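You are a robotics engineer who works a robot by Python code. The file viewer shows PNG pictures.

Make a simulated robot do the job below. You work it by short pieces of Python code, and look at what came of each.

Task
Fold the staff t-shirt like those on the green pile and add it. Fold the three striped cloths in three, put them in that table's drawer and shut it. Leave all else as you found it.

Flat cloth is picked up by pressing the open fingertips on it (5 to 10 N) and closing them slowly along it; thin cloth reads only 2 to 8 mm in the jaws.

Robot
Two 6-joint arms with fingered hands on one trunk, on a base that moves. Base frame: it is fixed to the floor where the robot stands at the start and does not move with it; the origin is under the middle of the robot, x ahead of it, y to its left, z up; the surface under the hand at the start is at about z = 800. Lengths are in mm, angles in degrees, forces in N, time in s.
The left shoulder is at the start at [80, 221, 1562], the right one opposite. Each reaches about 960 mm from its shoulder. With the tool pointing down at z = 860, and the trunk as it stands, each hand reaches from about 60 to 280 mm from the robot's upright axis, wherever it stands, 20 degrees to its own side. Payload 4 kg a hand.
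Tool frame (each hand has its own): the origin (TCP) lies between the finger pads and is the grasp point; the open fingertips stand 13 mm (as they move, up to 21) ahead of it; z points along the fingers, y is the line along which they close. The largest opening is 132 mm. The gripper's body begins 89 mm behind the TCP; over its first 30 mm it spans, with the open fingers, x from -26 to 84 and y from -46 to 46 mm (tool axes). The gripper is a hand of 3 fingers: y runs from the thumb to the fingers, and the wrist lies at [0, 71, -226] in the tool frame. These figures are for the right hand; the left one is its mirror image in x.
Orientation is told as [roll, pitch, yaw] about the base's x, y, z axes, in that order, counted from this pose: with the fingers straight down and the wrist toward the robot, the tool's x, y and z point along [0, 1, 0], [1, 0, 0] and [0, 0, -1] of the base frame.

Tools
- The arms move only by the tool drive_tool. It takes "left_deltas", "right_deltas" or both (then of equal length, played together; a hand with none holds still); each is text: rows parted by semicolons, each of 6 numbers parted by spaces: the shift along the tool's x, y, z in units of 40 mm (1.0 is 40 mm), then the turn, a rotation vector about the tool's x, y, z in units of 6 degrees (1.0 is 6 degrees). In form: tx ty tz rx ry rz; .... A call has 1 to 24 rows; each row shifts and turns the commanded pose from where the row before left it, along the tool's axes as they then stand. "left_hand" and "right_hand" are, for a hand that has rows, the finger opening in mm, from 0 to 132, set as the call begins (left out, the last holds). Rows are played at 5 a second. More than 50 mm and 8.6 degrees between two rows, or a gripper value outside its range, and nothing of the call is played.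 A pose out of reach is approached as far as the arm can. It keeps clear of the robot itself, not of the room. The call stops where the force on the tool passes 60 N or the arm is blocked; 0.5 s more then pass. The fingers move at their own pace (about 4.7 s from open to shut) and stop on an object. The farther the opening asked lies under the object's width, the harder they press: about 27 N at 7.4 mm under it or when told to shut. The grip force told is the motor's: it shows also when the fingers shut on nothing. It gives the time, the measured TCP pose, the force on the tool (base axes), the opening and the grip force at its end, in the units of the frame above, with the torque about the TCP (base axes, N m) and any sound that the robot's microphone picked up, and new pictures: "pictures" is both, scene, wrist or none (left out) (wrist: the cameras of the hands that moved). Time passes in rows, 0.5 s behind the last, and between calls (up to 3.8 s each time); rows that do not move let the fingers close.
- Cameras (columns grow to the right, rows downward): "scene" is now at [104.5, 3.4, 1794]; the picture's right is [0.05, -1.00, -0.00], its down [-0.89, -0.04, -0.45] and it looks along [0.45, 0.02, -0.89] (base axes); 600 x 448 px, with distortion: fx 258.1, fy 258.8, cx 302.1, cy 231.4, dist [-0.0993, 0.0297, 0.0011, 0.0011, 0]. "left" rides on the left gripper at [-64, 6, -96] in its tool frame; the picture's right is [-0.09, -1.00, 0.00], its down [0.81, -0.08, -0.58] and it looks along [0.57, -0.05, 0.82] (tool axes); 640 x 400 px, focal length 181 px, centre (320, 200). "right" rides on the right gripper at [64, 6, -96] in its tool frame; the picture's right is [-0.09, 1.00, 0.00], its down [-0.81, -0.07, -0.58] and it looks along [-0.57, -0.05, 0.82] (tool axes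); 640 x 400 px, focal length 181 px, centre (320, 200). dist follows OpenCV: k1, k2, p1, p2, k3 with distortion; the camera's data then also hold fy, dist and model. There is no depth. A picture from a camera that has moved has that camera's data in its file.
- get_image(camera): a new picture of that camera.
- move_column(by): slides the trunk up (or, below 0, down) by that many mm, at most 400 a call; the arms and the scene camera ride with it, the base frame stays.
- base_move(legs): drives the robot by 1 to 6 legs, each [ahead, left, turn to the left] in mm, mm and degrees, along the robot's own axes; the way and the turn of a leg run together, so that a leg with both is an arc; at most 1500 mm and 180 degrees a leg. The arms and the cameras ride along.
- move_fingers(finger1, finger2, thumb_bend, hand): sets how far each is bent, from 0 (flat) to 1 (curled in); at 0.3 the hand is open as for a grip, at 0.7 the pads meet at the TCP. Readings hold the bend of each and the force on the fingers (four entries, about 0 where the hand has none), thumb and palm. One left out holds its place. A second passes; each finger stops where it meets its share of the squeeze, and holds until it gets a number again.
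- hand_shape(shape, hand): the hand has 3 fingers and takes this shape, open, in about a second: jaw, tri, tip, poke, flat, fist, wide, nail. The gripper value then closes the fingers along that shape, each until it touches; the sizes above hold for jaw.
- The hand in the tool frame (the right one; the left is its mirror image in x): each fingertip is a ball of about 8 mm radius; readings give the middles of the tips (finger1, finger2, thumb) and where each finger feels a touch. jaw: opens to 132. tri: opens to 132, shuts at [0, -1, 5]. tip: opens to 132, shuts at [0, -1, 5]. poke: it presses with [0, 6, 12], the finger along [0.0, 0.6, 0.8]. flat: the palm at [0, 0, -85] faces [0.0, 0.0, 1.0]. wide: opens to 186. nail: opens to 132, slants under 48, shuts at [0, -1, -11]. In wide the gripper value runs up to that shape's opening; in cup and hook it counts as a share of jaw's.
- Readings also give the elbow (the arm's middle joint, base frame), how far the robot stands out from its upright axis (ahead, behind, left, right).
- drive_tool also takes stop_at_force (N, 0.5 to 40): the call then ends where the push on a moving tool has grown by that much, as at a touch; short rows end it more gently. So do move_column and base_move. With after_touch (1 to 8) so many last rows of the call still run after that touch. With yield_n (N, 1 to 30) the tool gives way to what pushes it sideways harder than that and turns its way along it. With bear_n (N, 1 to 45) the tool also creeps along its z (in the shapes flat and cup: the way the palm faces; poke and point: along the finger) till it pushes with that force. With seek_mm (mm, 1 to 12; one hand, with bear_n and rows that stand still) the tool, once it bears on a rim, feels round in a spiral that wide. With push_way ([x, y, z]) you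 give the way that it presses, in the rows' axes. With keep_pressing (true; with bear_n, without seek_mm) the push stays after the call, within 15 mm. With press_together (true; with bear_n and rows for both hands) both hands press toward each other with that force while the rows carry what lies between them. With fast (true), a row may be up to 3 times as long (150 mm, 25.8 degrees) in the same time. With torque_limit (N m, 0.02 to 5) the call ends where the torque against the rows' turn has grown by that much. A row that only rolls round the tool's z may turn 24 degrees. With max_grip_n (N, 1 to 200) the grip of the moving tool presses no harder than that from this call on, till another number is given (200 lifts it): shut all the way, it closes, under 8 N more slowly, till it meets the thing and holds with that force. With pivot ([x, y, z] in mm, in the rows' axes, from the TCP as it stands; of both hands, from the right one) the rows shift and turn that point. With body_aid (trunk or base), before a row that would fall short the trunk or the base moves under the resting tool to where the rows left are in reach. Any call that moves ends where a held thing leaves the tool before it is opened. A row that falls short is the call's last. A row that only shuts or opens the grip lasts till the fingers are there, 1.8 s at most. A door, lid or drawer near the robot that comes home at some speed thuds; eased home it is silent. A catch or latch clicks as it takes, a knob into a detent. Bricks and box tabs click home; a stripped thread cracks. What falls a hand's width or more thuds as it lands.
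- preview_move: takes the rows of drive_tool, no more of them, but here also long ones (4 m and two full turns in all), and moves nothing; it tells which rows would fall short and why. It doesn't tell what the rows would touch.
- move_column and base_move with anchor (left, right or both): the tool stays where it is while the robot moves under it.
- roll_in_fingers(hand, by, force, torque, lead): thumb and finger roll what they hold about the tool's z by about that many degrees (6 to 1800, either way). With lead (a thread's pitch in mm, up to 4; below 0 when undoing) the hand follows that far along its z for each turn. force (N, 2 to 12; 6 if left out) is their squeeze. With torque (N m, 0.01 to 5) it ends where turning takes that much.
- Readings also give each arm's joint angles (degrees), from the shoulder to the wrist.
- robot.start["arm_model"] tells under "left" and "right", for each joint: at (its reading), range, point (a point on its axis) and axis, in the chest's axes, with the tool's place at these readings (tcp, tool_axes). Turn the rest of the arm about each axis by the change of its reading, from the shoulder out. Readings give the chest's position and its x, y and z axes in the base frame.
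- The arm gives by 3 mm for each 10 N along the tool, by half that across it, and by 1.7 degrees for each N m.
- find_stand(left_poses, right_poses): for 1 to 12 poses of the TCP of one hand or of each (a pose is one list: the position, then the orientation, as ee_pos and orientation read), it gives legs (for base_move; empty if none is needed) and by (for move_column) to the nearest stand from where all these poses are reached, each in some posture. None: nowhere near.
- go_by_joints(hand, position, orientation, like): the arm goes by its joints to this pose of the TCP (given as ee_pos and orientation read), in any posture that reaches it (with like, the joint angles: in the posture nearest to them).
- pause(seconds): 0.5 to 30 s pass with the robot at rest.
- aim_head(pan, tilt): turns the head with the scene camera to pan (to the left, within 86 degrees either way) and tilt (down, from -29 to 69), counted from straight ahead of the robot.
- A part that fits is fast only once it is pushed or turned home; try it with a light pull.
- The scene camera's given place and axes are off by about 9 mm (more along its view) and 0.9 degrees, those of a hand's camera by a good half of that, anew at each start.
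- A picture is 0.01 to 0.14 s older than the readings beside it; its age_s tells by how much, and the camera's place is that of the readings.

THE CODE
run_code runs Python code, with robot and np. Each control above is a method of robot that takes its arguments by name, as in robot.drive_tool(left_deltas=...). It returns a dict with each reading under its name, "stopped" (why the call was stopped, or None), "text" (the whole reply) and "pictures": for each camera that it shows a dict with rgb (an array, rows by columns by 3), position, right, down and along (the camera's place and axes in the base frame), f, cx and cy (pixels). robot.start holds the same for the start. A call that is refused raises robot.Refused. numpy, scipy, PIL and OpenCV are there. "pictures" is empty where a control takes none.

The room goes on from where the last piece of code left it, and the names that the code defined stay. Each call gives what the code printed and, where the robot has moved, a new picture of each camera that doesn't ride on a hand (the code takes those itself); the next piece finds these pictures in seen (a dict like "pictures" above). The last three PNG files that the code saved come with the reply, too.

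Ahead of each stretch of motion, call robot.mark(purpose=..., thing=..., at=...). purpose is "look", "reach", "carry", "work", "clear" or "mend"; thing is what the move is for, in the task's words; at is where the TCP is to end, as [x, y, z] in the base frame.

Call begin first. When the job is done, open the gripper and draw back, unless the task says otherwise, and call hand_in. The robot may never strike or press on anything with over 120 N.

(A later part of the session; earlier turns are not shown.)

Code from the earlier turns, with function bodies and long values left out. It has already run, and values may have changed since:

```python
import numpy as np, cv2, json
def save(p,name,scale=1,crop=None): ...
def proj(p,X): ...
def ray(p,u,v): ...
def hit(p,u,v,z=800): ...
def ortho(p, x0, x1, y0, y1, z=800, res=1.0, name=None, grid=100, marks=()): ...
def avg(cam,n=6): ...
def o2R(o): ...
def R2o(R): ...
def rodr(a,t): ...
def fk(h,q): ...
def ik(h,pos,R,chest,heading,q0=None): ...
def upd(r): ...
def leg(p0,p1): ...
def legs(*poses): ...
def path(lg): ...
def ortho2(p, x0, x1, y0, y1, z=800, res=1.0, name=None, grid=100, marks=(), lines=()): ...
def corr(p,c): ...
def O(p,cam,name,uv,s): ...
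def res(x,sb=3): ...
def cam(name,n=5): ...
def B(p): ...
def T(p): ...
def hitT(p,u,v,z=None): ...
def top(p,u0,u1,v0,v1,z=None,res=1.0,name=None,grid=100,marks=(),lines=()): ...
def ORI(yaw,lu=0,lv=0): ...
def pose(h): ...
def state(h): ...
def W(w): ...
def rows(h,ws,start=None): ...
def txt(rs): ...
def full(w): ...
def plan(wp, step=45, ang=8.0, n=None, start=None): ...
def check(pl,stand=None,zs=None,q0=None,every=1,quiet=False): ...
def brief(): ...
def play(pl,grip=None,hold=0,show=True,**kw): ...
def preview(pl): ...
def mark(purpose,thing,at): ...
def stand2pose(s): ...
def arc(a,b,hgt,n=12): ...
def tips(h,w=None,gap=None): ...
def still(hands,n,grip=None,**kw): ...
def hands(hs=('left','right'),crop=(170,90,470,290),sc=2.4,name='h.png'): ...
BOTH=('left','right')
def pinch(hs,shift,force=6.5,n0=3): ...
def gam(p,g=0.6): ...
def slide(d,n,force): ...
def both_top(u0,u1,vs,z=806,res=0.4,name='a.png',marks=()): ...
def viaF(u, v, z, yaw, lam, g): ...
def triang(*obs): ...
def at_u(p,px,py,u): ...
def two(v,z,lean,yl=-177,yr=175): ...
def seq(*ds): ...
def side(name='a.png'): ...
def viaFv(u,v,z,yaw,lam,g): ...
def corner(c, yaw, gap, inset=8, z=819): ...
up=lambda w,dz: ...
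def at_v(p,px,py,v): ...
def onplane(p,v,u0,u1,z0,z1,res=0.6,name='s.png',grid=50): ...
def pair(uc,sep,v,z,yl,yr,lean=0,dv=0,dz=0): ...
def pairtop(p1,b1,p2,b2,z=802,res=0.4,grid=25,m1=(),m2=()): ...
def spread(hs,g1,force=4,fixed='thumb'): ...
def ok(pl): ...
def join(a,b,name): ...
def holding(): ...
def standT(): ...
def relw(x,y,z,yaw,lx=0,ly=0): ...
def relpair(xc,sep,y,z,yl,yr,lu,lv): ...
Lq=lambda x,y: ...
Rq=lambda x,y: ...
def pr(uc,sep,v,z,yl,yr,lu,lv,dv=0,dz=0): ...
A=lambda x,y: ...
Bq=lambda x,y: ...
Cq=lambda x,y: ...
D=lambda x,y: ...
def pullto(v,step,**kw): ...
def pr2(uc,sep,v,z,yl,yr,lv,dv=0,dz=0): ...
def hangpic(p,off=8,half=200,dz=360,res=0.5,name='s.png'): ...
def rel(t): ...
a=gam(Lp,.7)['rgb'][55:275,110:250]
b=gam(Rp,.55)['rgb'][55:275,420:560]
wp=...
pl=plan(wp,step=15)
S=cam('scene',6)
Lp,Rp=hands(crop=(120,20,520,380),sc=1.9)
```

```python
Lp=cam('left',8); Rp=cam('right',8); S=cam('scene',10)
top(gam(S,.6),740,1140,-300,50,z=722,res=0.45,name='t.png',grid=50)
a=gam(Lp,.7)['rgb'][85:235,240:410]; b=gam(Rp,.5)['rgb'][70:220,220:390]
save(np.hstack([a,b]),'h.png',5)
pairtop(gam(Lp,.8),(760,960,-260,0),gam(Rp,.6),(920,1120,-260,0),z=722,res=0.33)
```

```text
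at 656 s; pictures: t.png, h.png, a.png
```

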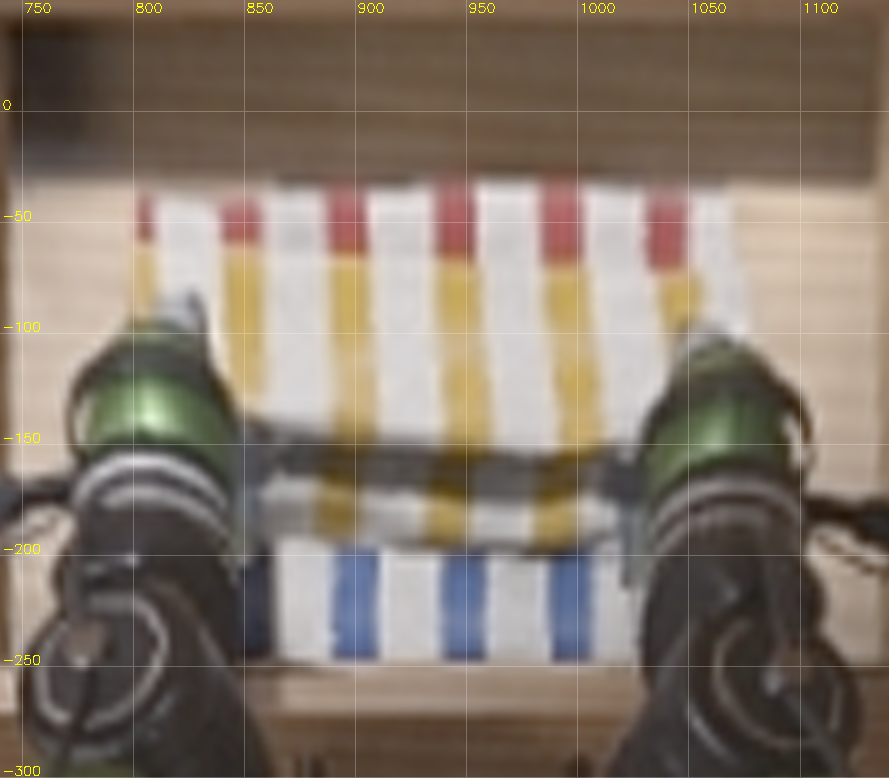

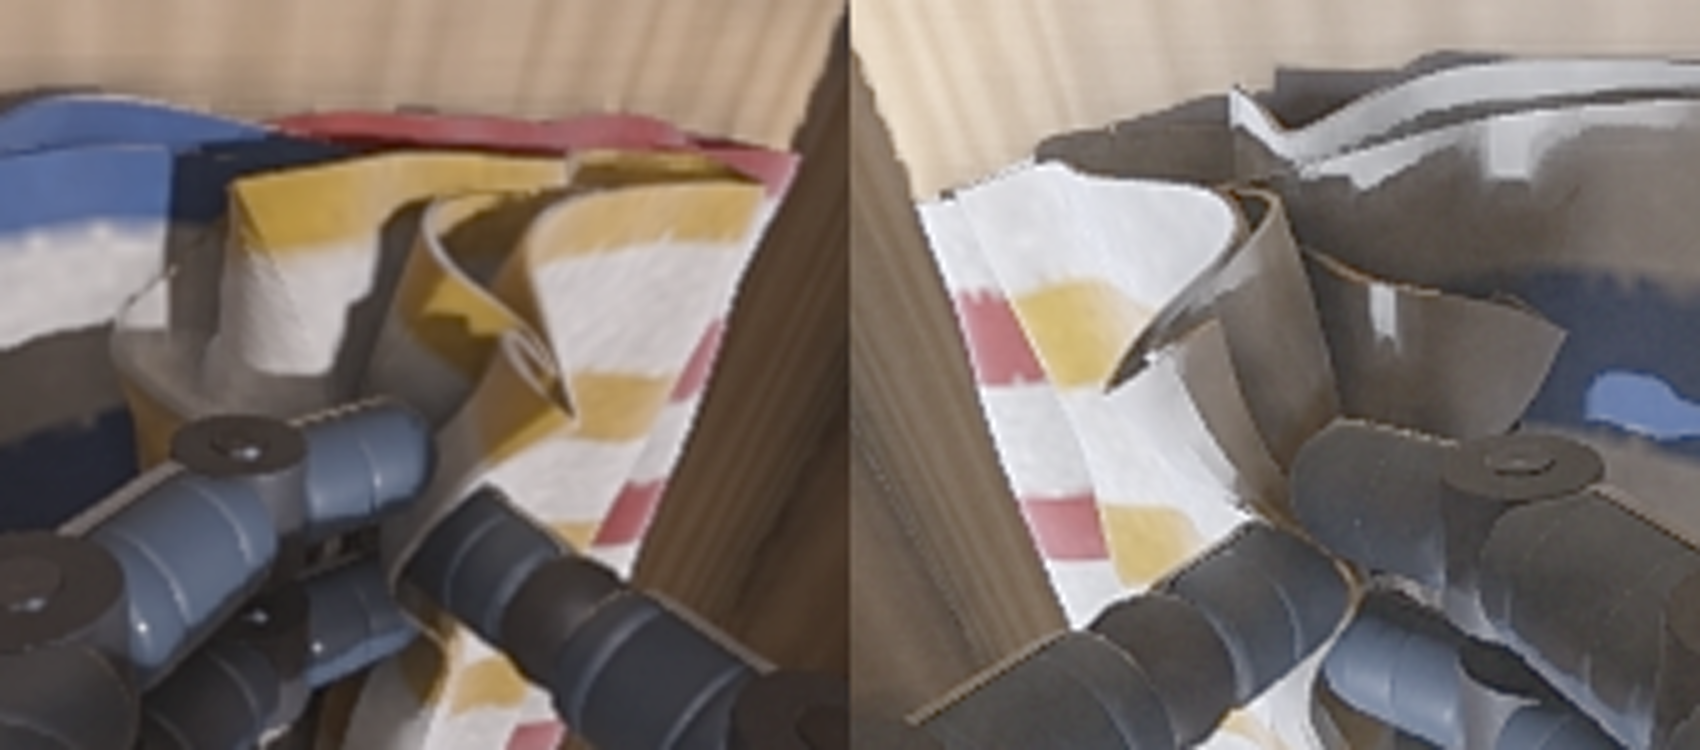

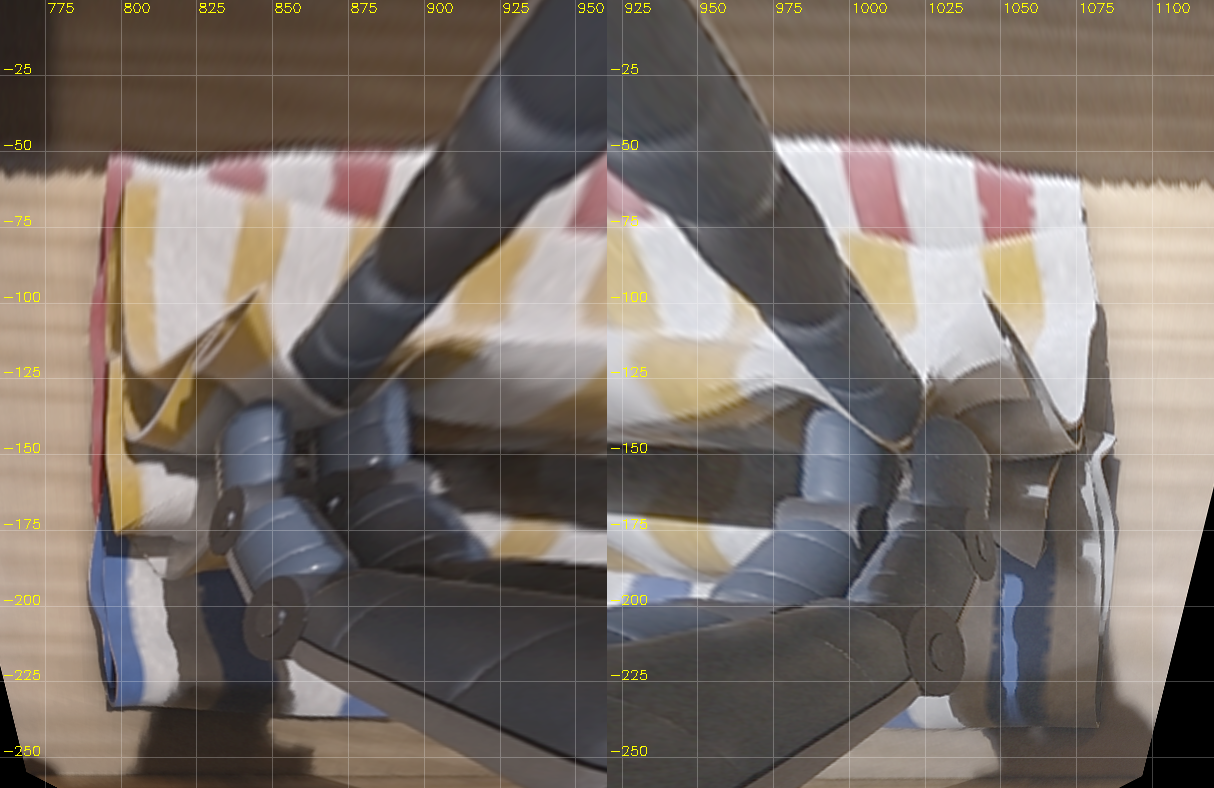

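```python
wp=seq(pr(937,200,-183,746,-176,176,3,-28,dv=-12))
pl=plan(wp,step=8,ang=4); print(len(pl['left'])); check(pl,quiet=True)
if ok(pl):
    mark('work','yellow striped cloth',pl['right'][-1])
    r=play(pl,stop_at_force=6)
Lp=cam('left',6); Rp=cam('right',6)
a=gam(Lp,.7)['rgb'][85:235,200:410]; b=gam(Rp,.5)['rgb'][70:220,220:430]
save(np.hstack([a,b]),'h.png',4)
pairtop(gam(Lp,.8),(760,960,-280,0),gam(Rp,.6),(920,1120,-280,0),z=722,res=0.33)
```

```text
3
left worst 0.0 maxdq 14 elbow zmin 959
right worst 0.0 maxdq 12 elbow zmin 957
stopped: None ["left joints allow a turn about the tool's z of: [0.0, -330.0]", "right joints allow a turn about the tool's z of: [330.0, -10.0]"]
l [ 836.6 -176.5  746.  -175.9   -3.   -28.1] F [1.7, 1.4, 0.6] gap 0.0 grip 26.8 q [ -16.    3.    0.   85.  -37.  -26. -134.]
r [1036.9 -188.9  746.6  175.9    3.   -28.2] F [-0.3, 0.8, 0.6] gap 0.0 grip 26.5 q [ -18.    2.    0.   88.  -40.  -28. -131.]
base [ 939. -810.] 0.4 chest z 1330.2 t 661.6
at 664 s; pictures: scene, h.png, a.png
```

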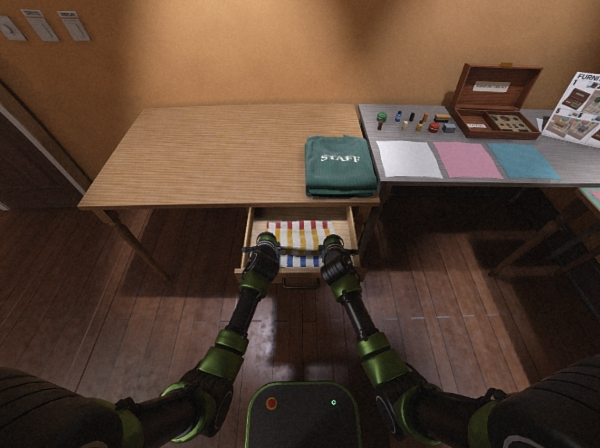

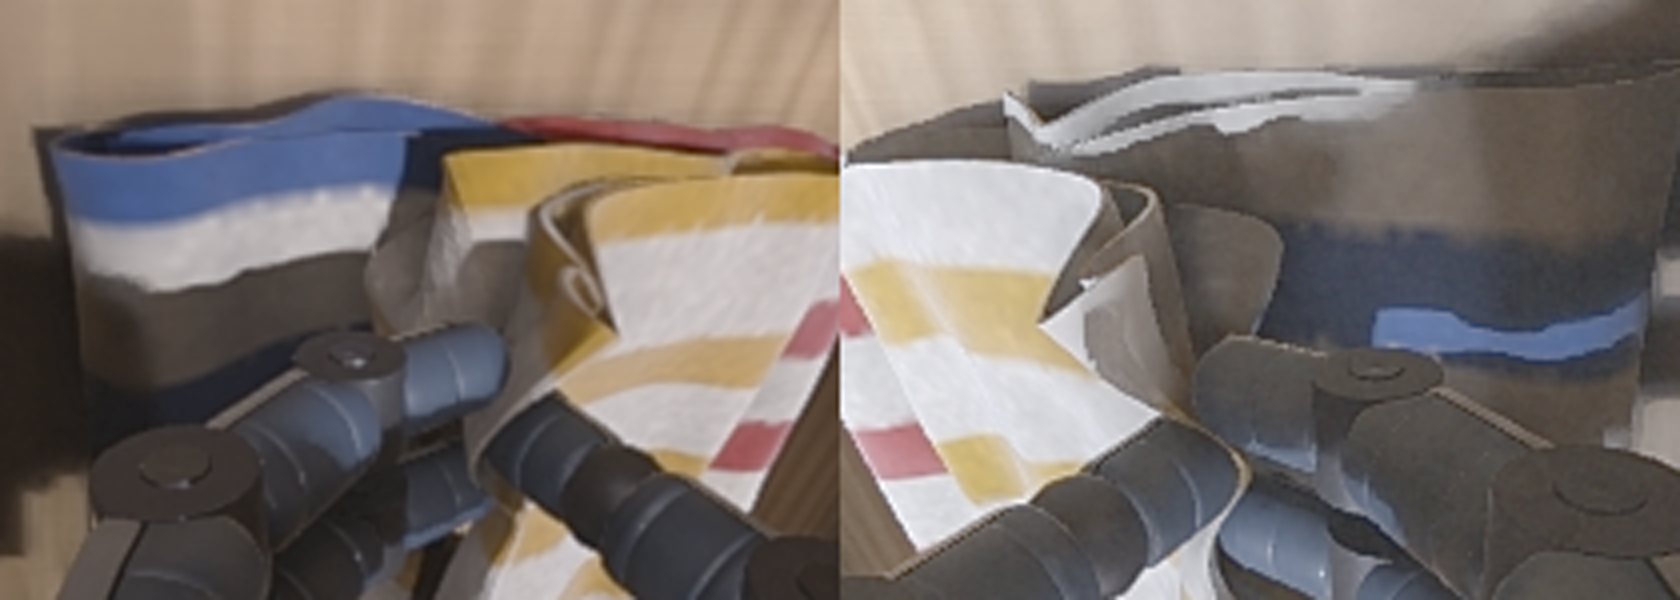

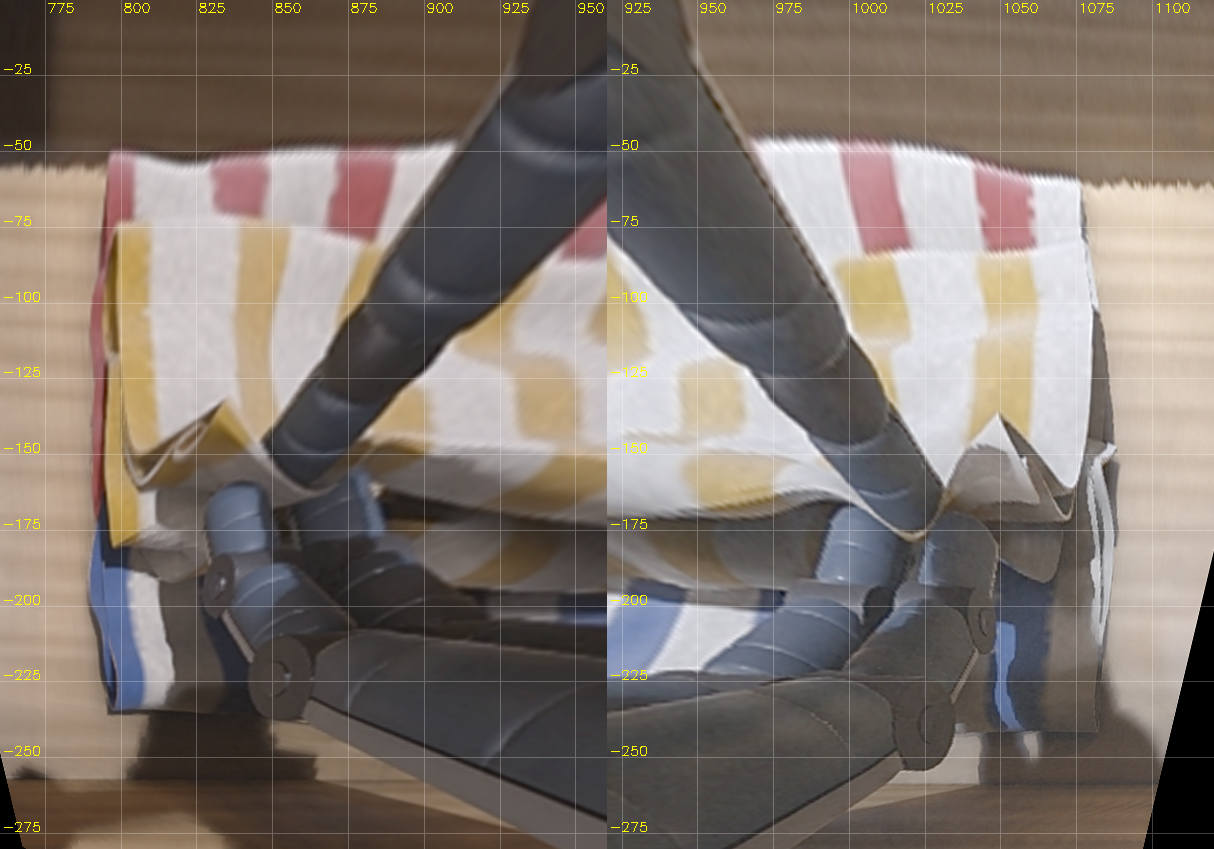

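```python
mark('clear','yellow striped cloth',state('right'))
r=still(BOTH,5,grip=26); brief()
Lp=cam('left',6); Rp=cam('right',6)
a=gam(Lp,.7)['rgb'][85:285,200:410]; b=gam(Rp,.5)['rgb'][70:270,220:430]
save(np.hstack([a,b]),'h.png',4)
```

```text
stopped: None ['left_mean force: [0.61, 1.19, 0.35]', 'right_mean force: [0.77, 0.71, 0.72]']
l [ 836.6 -176.7  746.2 -175.9   -3.   -28.1] F [0.2, 1.3, 0.4] gap 26.9 grip 0.1 q [ -16.    3.    0.   85.  -37.  -26. -134.]
r [1037.1 -189.3  746.4  175.9    3.   -28.2] F [1.1, 0.6, 0.7] gap 27.4 grip 0.0 q [ -18.    2.    0.   88.  -40.  -28. -131.]
base [ 939. -810.] 0.4 chest z 1330.2 t 665.7
at 666 s; pictures: scene, h.png
```

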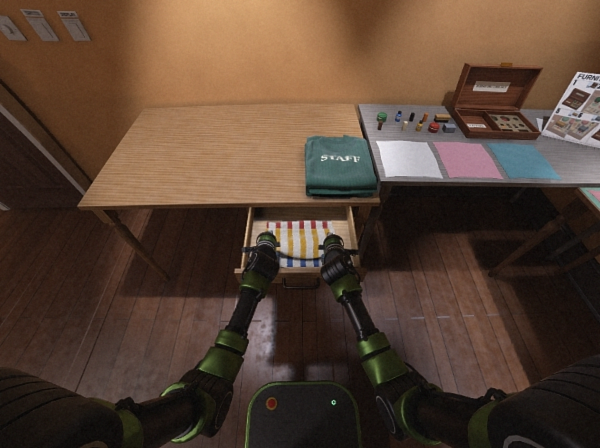

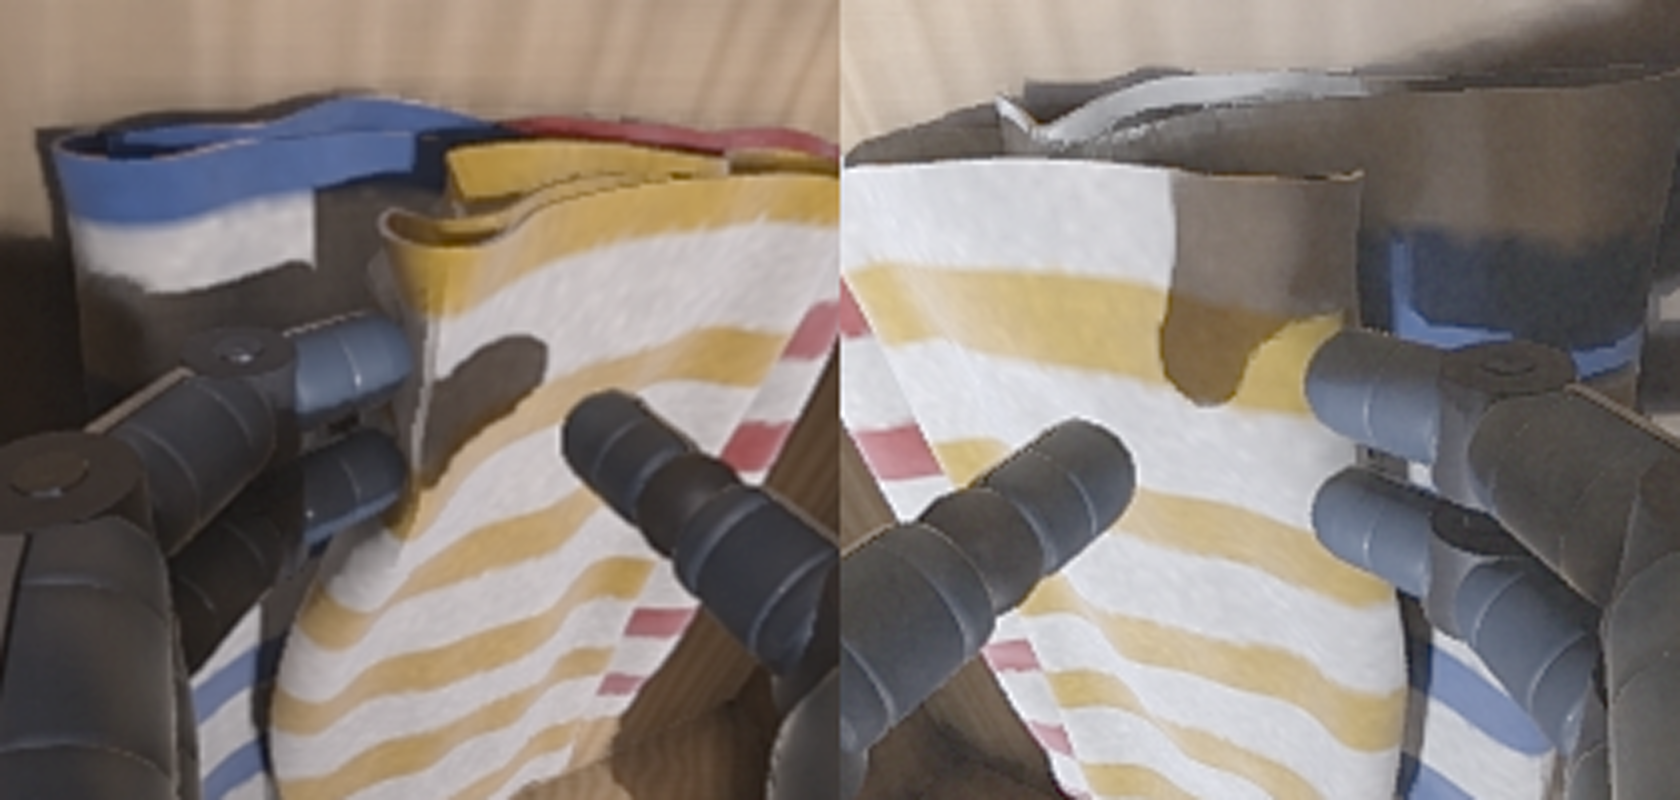

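```python
wp={'left':[[836,-193,750,-176,-3,-24],[832,-214,790,-176,-3,-23],[815,-275,870,-176,-3,-26]],
    'right':[[1037,-197,756,176,3,-25],[1036,-217,794,176,3,-24],[1025,-278,870,176,3,-28]]}
pl=plan(wp,step=16,ang=5); print(len(pl['left'])); check(pl,quiet=True)
def corner_y(w,cv=-265,cz=768):
    l=np.radians(-w[5]); dv=w[1]-cv; dz=cz-w[2]
    return round(dv*np.cos(l)-dz*np.sin(l)),round(dv*np.sin(l)+dz*np.cos(l))
for h in BOTH: print([corner_y(w) for w in pl[h][:6]])
if ok(pl):
    mark('clear','yellow striped cloth',pl['right'][-1])
    r=play(pl)
S=cam('scene',10); save(gam(S,.6),'sc.png',6,(225,170,385,290))
Lp=cam('left',6); Rp=cam('right',6)
pairtop(gam(Lp,.8),(740,1140,-280,20),gam(Rp,.7),(740,1140,-280,20),z=722,res=0.5,grid=50)
top(gam(S,.6),740,1140,-300,50,z=722,res=0.45,name='t.png',grid=50)
```

```text
11
left worst 0.0 maxdq 8 elbow zmin 954
right worst 0.0 maxdq 7 elbow zmin 954
[(59, 47), (55, 33), (56, 18), (56, 3), (54, -12), (51, -27)]
[(57, 42), (56, 26), (56, 12), (55, -1), (53, -15), (50, -29)]
stopped: None ["left joints allow a turn about the tool's z of: [10.0, -100.0]", "right joints allow a turn about the tool's z of: [100.0, -10.0]"]
l [ 815.2 -274.8  870.1 -176.2   -3.   -25.7] F [0.4, 1.0, 0.1] gap 26.9 grip 0.0 q [ -17.  -10.    0.  121.  -21.  -49. -153.]
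r [1025.  -277.8  870.3  176.1    3.1  -27.8] F [0.9, 0.5, 0.5] gap 27.4 grip 0.0 q [ -25.   -9.    0.  120.  -32.  -49. -142.]
base [ 939. -810.] 0.4 chest z 1330.2 t 668.6
at 669 s; pictures: scene, sc.png, a.png, t.png
```

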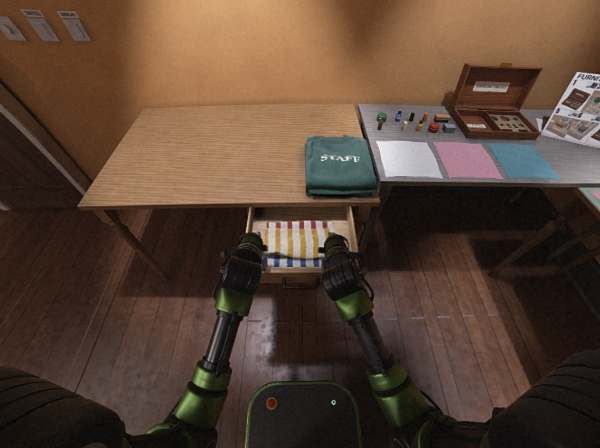

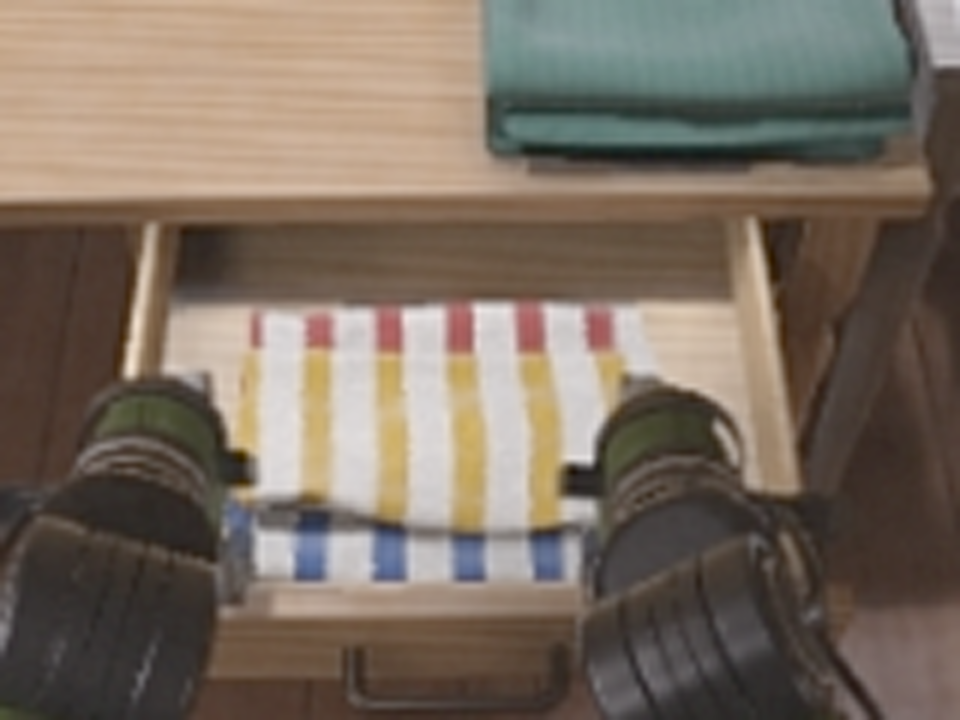

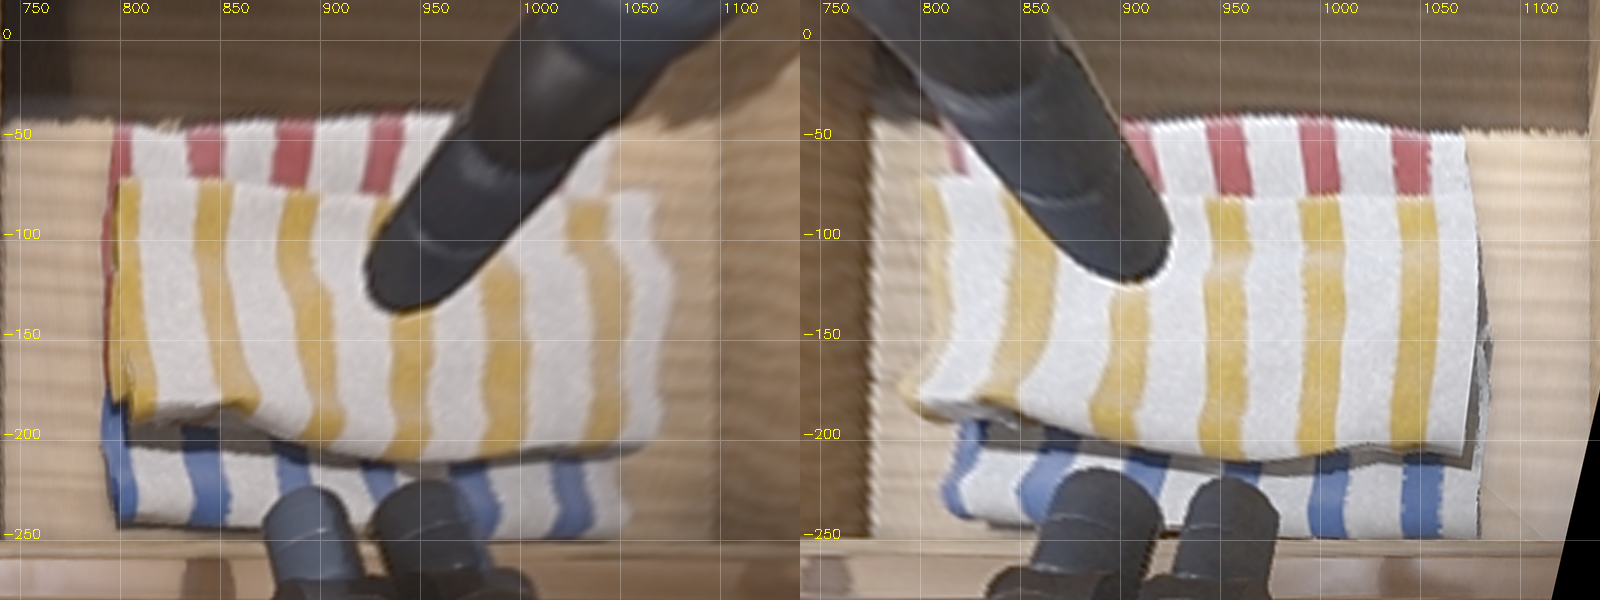

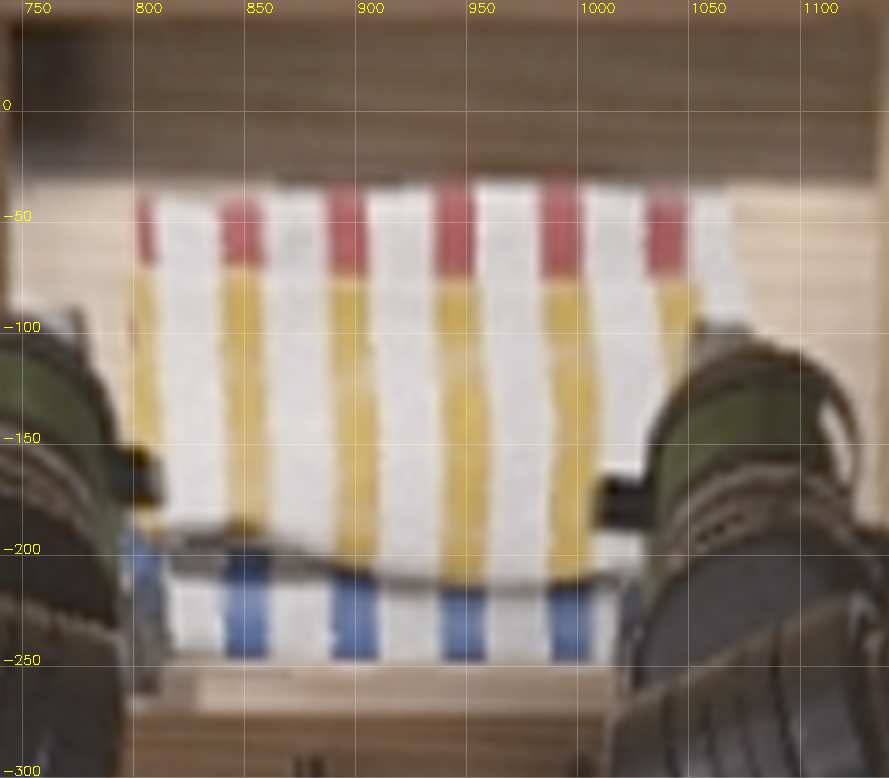

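```python
save(np.hstack([gam(Lp,.6)['rgb'],gam(Rp,.6)['rgb']]),'h.png',1.35)
save(gam(S,.55),'sc.png',10,(260,262,340,300))
for lv,lu in((-40,0),(-45,5),(-55,5),(-45,12)):
    print('lean',lv,lu)
    wp={'right':[[985,-345,810,178,lu,(lv-28)/2],[945,-355,750,180,lu,lv],[942,-322,725,180,lu,lv],[942,-170,725,180,lu,lv],[942,-20,725,180,lu,lv]]}
    pl=plan(wp,step=30); check(pl,every=4)
print([ (j['range']) for j in robot.start['arm_model']['right']['joints']] if 'joints' in robot.start['arm_model']['right'] else robot.start['arm_model']['right'])
```

```text
lean -40 0
r [1016. -302.  857.  177.    2.  -29.] [ -29.  -12.    0.  119.  -39.  -48. -136.] e0 elbow [1183. -769.  956.]
r [ 959. -353.  776.  179.    0.  -38.] [-48. -16.   0. 104. -76. -49. -98.] e0 elbow [1211. -776.  959.]
r [ 942. -280.  725.  180.    0.  -40.] [-41.  -5.   0.  84. -87. -40. -85.] e0 elbow [1158. -727.  954.]
r [ 942. -165.  725.  180.    0.  -40.] [-31.  10.   0.  66. -93. -30. -80.] e0 elbow [1108. -642.  969.]
r [942. -49. 725. 180.   0. -40.] [ -24.   35.    0.   26. -124.  -29.  -48.] e0 elbow [1059. -506. 1048.]
r [942. -20. 725. 180.   0. -40.] [ -22.   44.    0.   12. -135.  -31.  -36.] e13 elbow [1052. -468. 1086.]
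right worst 13.5 maxdq 16 elbow zmin 954
lean -45 5
r [1016. -302.  857.  177.    4.  -30.] [ -28.  -13.    0.  119.  -38.  -46. -135.] e0 elbow [1185. -774.  957.]
r [ 959. -353.  776.  179.    5.  -42.] [-47. -18.   0. 103. -84. -45. -86.] e0 elbow [1221. -786.  962.]
r [ 942. -280.  725.  180.    5.  -45.] [ -40.   -7.    0.   82. -100.  -39.  -69.] e0 elbow [1166. -736.  954.]
r [ 942. -165.  725.  180.    5.  -45.] [ -29.    9.    0.   65. -110.  -29.  -61.] e0 elbow [1115. -650.  966.]
r [942. -49. 725. 180.   5. -45.] [ -23.   34.    0.   24. -138.  -33.  -30.] e0 elbow [1066. -509. 1043.]
r [942. -20. 725. 180.   5. -45.] [ -21.   42.    0.   12. -146.  -34.  -22.] e14 elbow [1059. -473. 1078.]
right worst 14.2 maxdq 17 elbow zmin 954
lean -55 5
r [1016. -302.  857.  177.    4.  -31.] [ -28.  -14.    0.  119.  -40.  -45. -134.] e0 elbow [1187. -776.  957.]
r [ 959. -353.  776.  179.    5.  -51.] [ -50.  -18.    0.   98. -100.  -49.  -71.] e0 elbow [1225. -784.  963.]
r [ 942. -280.  725.  180.    5.  -55.] [ -42.   -6.    0.   75. -119.  -48.  -51.] e0 elbow [1162. -731.  954.]
r [ 942. -165.  725.  180.    5.  -55.] [ -31.   10.    0.   56. -131.  -41.  -39.] e0 elbow [1110. -645.  968.]
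r [942. -49. 725. 180.   5. -55.] [ -24.   38.    0.   12. -151.  -48.  -18.] e11 elbow [1057. -495. 1058.]
r [942. -20. 725. 180.   5. -55.] [ -22.   40.    0.   12. -152.  -43.  -17.] e27 elbow [1061. -483. 1067.]
right worst 27.1 maxdq 18 elbow zmin 954
lean -45 12
r [1016. -302.  857.  177.    7.  -30.] [ -26.  -14.    0.  120.  -35.  -44. -136.] e0 elbow [1186. -778.  957.]
r [ 959. -353.  776.  179.   12.  -42.] [-43. -20.   0. 104. -86. -38. -78.] e0 elbow [1227. -800.  965.]
r [ 942. -280.  725.  180.   12.  -45.] [ -37.   -8.    0.   83. -105.  -33.  -59.] e0 elbow [1172. -745.  954.]
r [ 942. -165.  725.  180.   12.  -45.] [ -27.    7.    0.   66. -117.  -25.  -48.] e0 elbow [1123. -655.  964.]
r [942. -49. 725. 180.  12. -45.] [ -21.   32.    0.   28. -147.  -29.  -18.] e0 elbow [1079. -517. 1033.]
r [942. -20. 725. 180.  12. -45.] [ -19.   41.    0.   12. -154.  -34.  -10.] e12 elbow [1069. -472. 1075.]
right worst 11.8 maxdq 17 elbow zmin 954
{'at': [4.13, 28.23, 0.0, 47.05, -2.93, -115.12, -4.34], 'range': [[-107.0, 107.0], [-66.0, 124.0], [0.0, 0.0], [2.0, 147.0], [-164.0, 164.0], [-115.0, 115.0], [-172.0, 172.0]], 'point': [[74.8, -220.8, 104.0], [75.2, -220.8, 0.4], [128.5, -224.7, -98.6], [286.4, -236.0, -311.4], [382.5, -242.9, -375.6], [607.1, -259.1, -434.0], [562.3, -259.1, -487.9]], 'axis': [[0.0031, 0.0, -1.0], [-0.072, -0.9974, -0.0002], [0.0, 0.0, 0.0], [-0.072, -0.9974, -0.0002], [0.9654, -0.0696, -0.2511], [-0.0591, -0.997, 0.0492], [-0.6397, 0.0, -0.7686]], 'slides': [False, False, False, False, False, False, False], 'tcp': [537.3, -259.2, -659.9], 'tool_axes': [[0.001, 1.0, -0.0008], [1.0, -0.001, 0.004], [0.004, -0.0008, -1.0]]}
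at 669 s; pictures: h.png, sc.png
```

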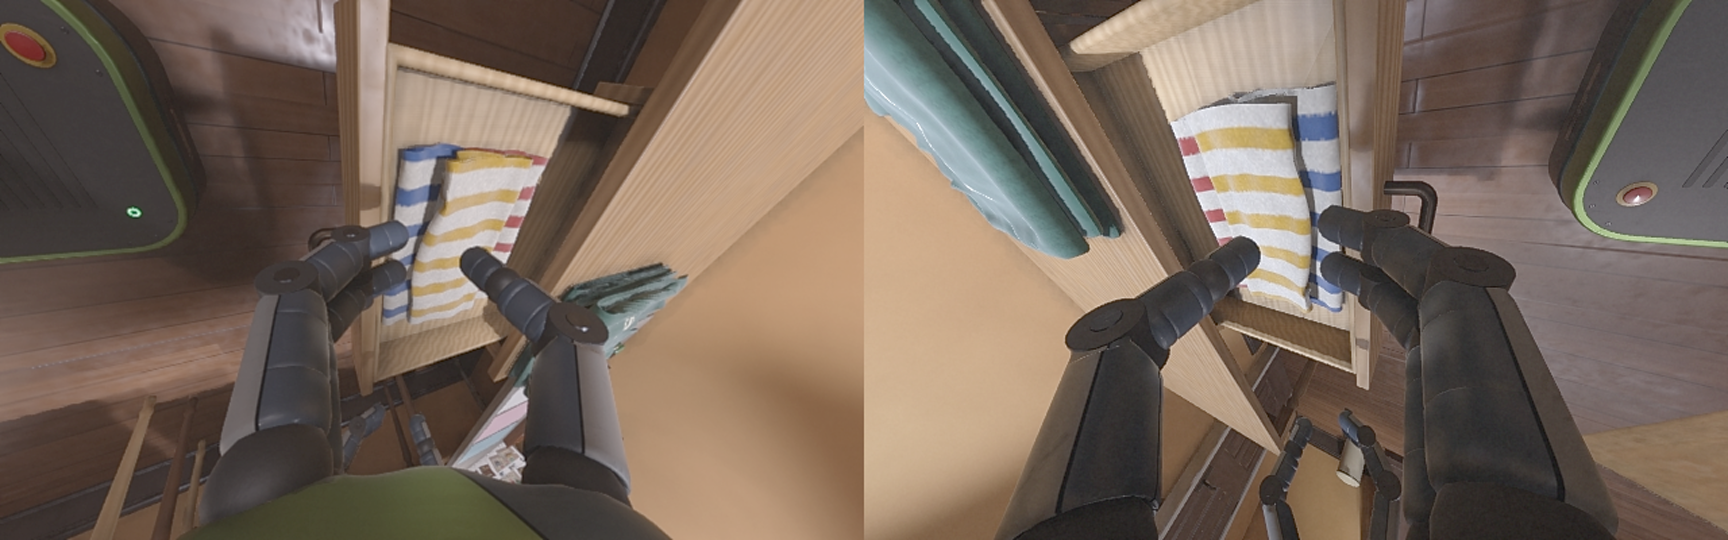

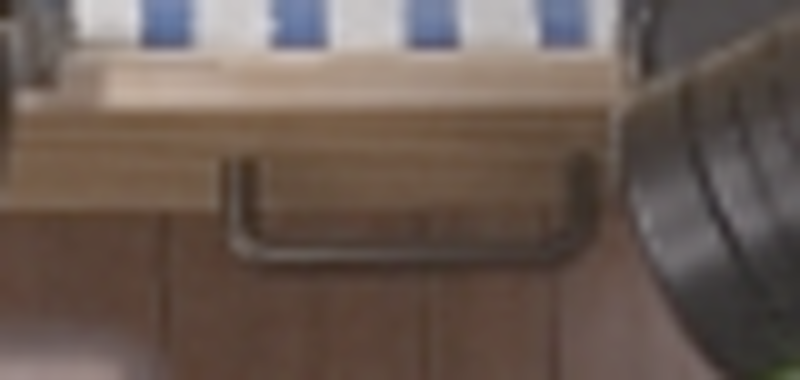

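```python
print('bar right corner',triang((Rp,(1428-864)/1.35,188/1.35),(S,260+578/10,262+245/10)).round())
print('bar left corner',triang((Lp,313/1.35,238/1.35),(S,260+243/10,262+250/10)).round())
for u,lv,lu in((965,-40,4),(965,-35,4),(965,-35,10)):
    print('u',u,'lean',lv,lu)
    wp={'right':[[1000,-345,830,178,lu,(lv-28)/2],[970,-368,760,180,lu,lv],[u,-345,728,180,lu,lv],[u,-170,728,180,lu,lv],[u,-46,728,180,lu,lv],[u,-34,728,180,lu,lv]]}
    pl=plan(wp,step=30); check(pl,every=4); print(ok(pl))
```

```text
bar right corner [ 999. -325.  721.]
bar left corner [ 884. -327.  724.]
u 965 lean -40 4
r [1018. -304.  861.  177.    4.  -30.] [ -28.  -13.    0.  120.  -38.  -47. -136.] e0 elbow [1186. -775.  957.]
r [ 976. -366.  780.  180.    4.  -39.] [-45. -21.   0. 107. -78. -44. -92.] e0 elbow [1232. -799.  966.]
r [ 965. -293.  728.  180.    4.  -40.] [-37. -10.   0.  89. -88. -35. -82.] e0 elbow [1179. -753.  955.]
r [ 965. -178.  728.  180.    4.  -40.] [-27.   5.   0.  73. -91. -25. -80.] e0 elbow [1129. -667.  961.]
r [965. -63. 728. 180.   4. -40.] [ -21.   26.    0.   43. -117.  -22.  -54.] e0 elbow [1090. -548. 1010.]
r [965. -34. 728. 180.   4. -40.] [ -20.   35.    0.   28. -131.  -24.  -39.] e0 elbow [1077. -502. 1045.]
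right worst 0.0 maxdq 16 elbow zmin 954
True
u 965 lean -35 4
r [1018. -304.  861.  177.    4.  -29.] [ -28.  -13.    0.  120.  -36.  -48. -137.] e0 elbow [1184. -773.  957.]
r [ 976. -366.  780.  180.    4.  -35.] [ -44.  -20.    0.  109.  -68.  -44. -102.] e0 elbow [1226. -798.  965.]
r [ 965. -293.  728.  180.    4.  -35.] [-36.  -9.   0.  91. -74. -34. -95.] e0 elbow [1176. -749.  954.]
r [ 965. -178.  728.  180.    4.  -35.] [-26.   6.   0.  75. -73. -25. -97.] e0 elbow [1127. -662.  962.]
r [965. -63. 728. 180.   4. -35.] [-21.  27.   0.  45. -97. -18. -74.] e0 elbow [1090. -543. 1013.]
r [965. -34. 728. 180.   4. -35.] [ -19.   35.    0.   31. -115.  -19.  -55.] e0 elbow [1079. -501. 1046.]
right worst 0.0 maxdq 19 elbow zmin 954
True
u 965 lean -35 10
r [1018. -304.  861.  177.    6.  -29.] [ -26.  -14.    0.  121.  -33.  -46. -138.] e0 elbow [1185. -778.  957.]
r [ 976. -366.  780.  180.   10.  -35.] [-40. -22.   0. 110. -67. -37. -98.] e0 elbow [1230. -811.  968.]
r [ 965. -293.  728.  180.   10.  -35.] [-33. -11.   0.  92. -74. -28. -90.] e0 elbow [1180. -759.  955.]
r [ 965. -178.  728.  180.   10.  -35.] [-24.   5.   0.  76. -72. -19. -95.] e0 elbow [1134. -667.  961.]
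r [965. -63. 728. 180.  10. -35.] [ -18.   25.    0.   47. -102.  -13.  -65.] e0 elbow [1100. -547. 1009.]
r [965. -34. 728. 180.  10. -35.] [ -17.   33.    0.   34. -124.  -15.  -42.] e0 elbow [1090. -506. 1038.]
right worst 0.0 maxdq 23 elbow zmin 954
True
at 669 s; pictures: scene
```

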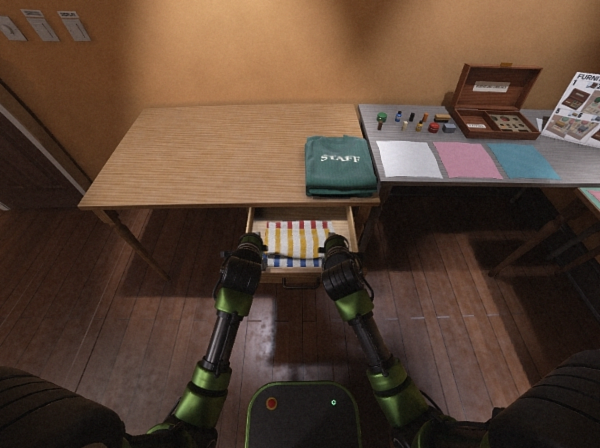

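```python
a=plan({'right':[[1002,-342,832,178,3,-33],[973,-372,762,180,2,-39],[965,-364,722,180,2,-40]]},step=26,ang=5)
print(len(a['right'])); check(a,quiet=True)
if ok(a):
    mark('reach','drawer handle',a['right'][-1])
    r=play(a,grip={'right':0})
Rp=cam('right',5); save(gam(Rp,.6),'h.png',3,(170,80,470,300))
print(tips('right').round(1))
```

```text
8
right worst 0.0 maxdq 10 elbow zmin 956
stopped: None ["right joints allow a turn about the tool's z of: [300.0, -40.0]"]
l [ 815.2 -274.8  870.4 -176.2   -3.   -25.7] F [0.4, 1.1, 0.0] gap 26.9 grip 0.1 q [ -17.   -9.    0.  121.  -21.  -49. -153.]
r [ 965.  -363.5  721.8  179.8    1.8  -40.1] F [1.3, 0.1, 1.4] gap 0.0 grip 3.3 q [-49. -17.   0.  94. -88. -48. -80.]
base [ 939. -810.] 0.4 chest z 1330.2 t 670.7
[[ 977.4 -362.8  716.8]
 [ 952.7 -361.9  717.2]
 [ 964.4 -358.6  722.7]]
at 671 s; pictures: scene, h.png
```

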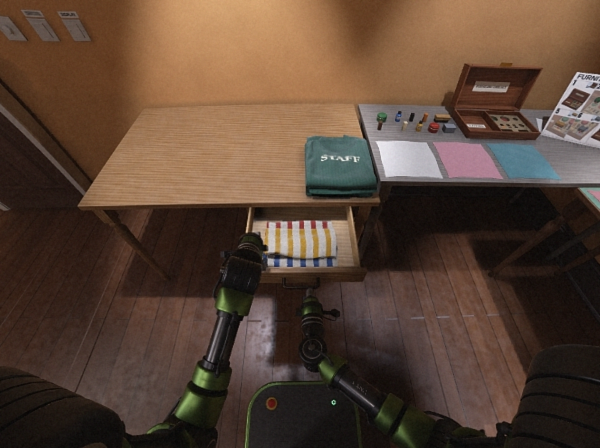

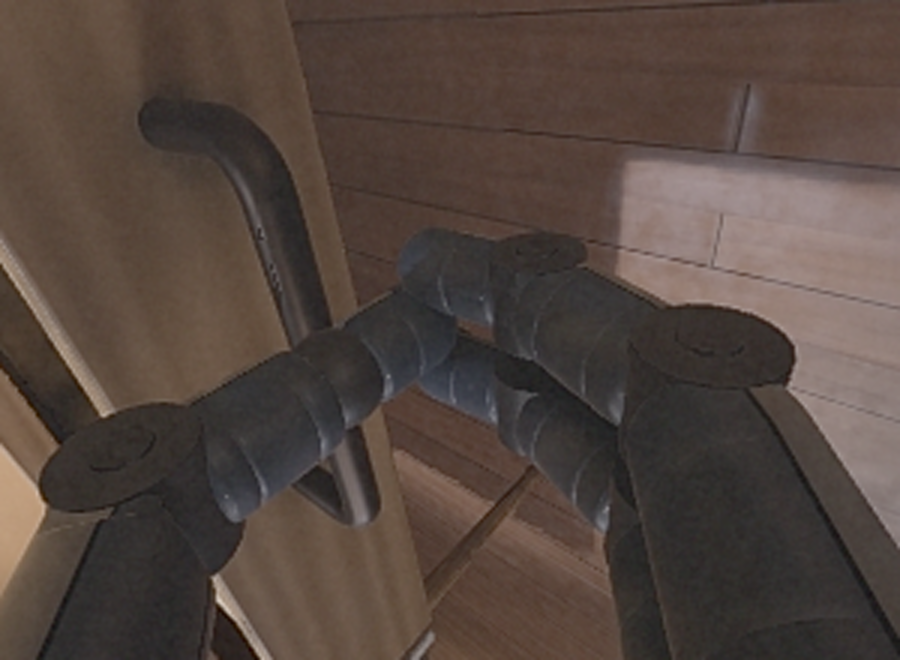

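```python
S=cam('scene',12); top(gam(S,.6),700,1180,-340,60,z=718,res=0.5,name='t.png',grid=50)
Lp=cam('left',8); save(gam(Lp,.65),'h.png',5,(260,80,440,260))
print('bar',triang((Rp,170+262/3,80+150/3),(S,260+578/10,262+245/10)).round())
```

```text
bar [ 999. -330.  728.]
at 671 s; pictures: t.png, h.png
```

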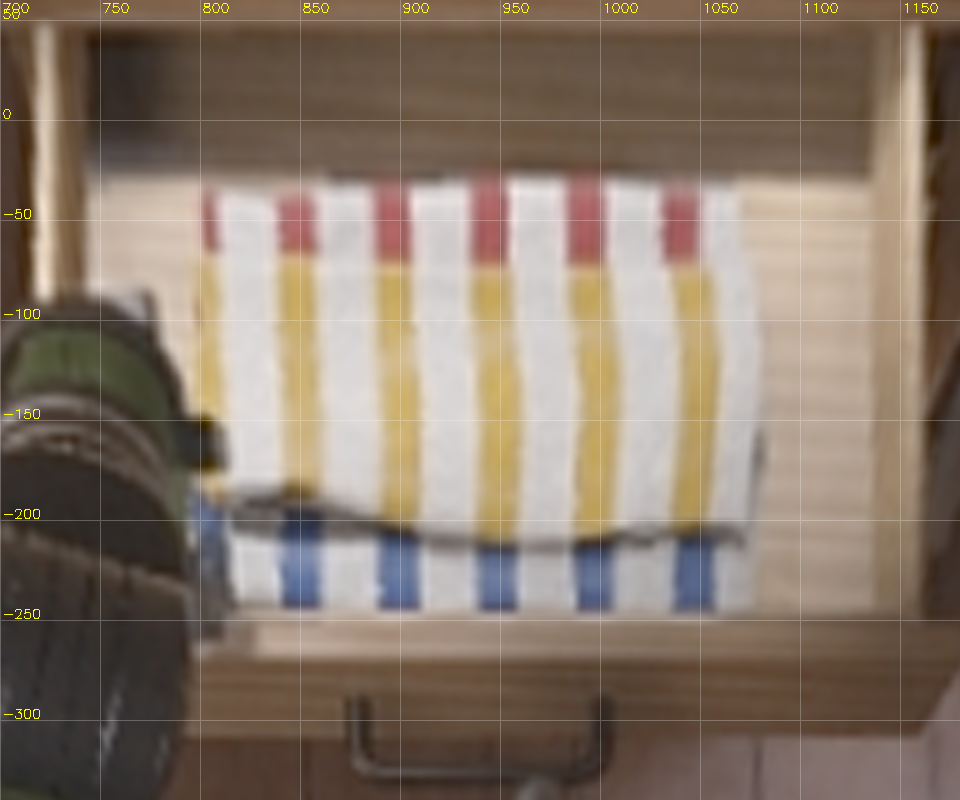

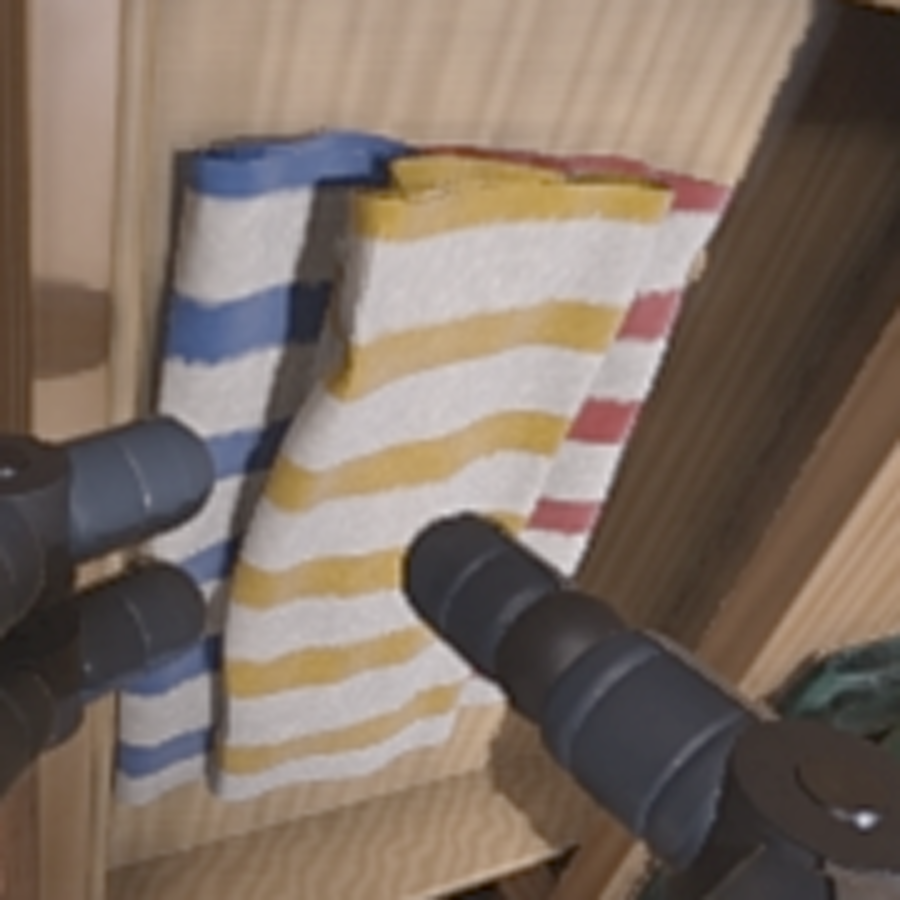

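```python
st=np.array([7,8,9,11,14,17,19,20,20,20,20,20,20,19,17,15,13,10,7,5.]); vs=-363.5+np.cumsum(st); print(vs[-1])
pl={'right':np.array([[965,v,721.5,180,2,-40] for v in vs])}
if ok(pl):
    mark('work','drawer',[965,-44,721.5])
    r=play(pl)
Rp=cam('right',5); save(gam(Rp,.6),'h.png',2,(70,0,570,360))
S=cam('scene',6); save(gam(S,.6),'sc.png',6,(225,125,395,260))
```

```text
-72.5
stopped: None ["right joints allow a turn about the tool's z of: [120.0, -20.0]"]
l [ 814.9 -275.1  870.6 -176.3   -3.1  -25.7] F [0.5, 0.9, 0.3] gap 26.9 grip 0.1 q [ -17.  -10.    0.  121.  -21.  -49. -153.]
r [963.9 -73.5 721.1 179.9   1.9 -40.1] F [1.5, -5.6, 2.5] gap 0.0 grip 26.9 q [ -23.   24.    0.   46. -113.  -24.  -59.]
base [ 939. -810.] 0.4 chest z 1330.2 t 675.3
at 675 s; pictures: scene, h.png, sc.png
```

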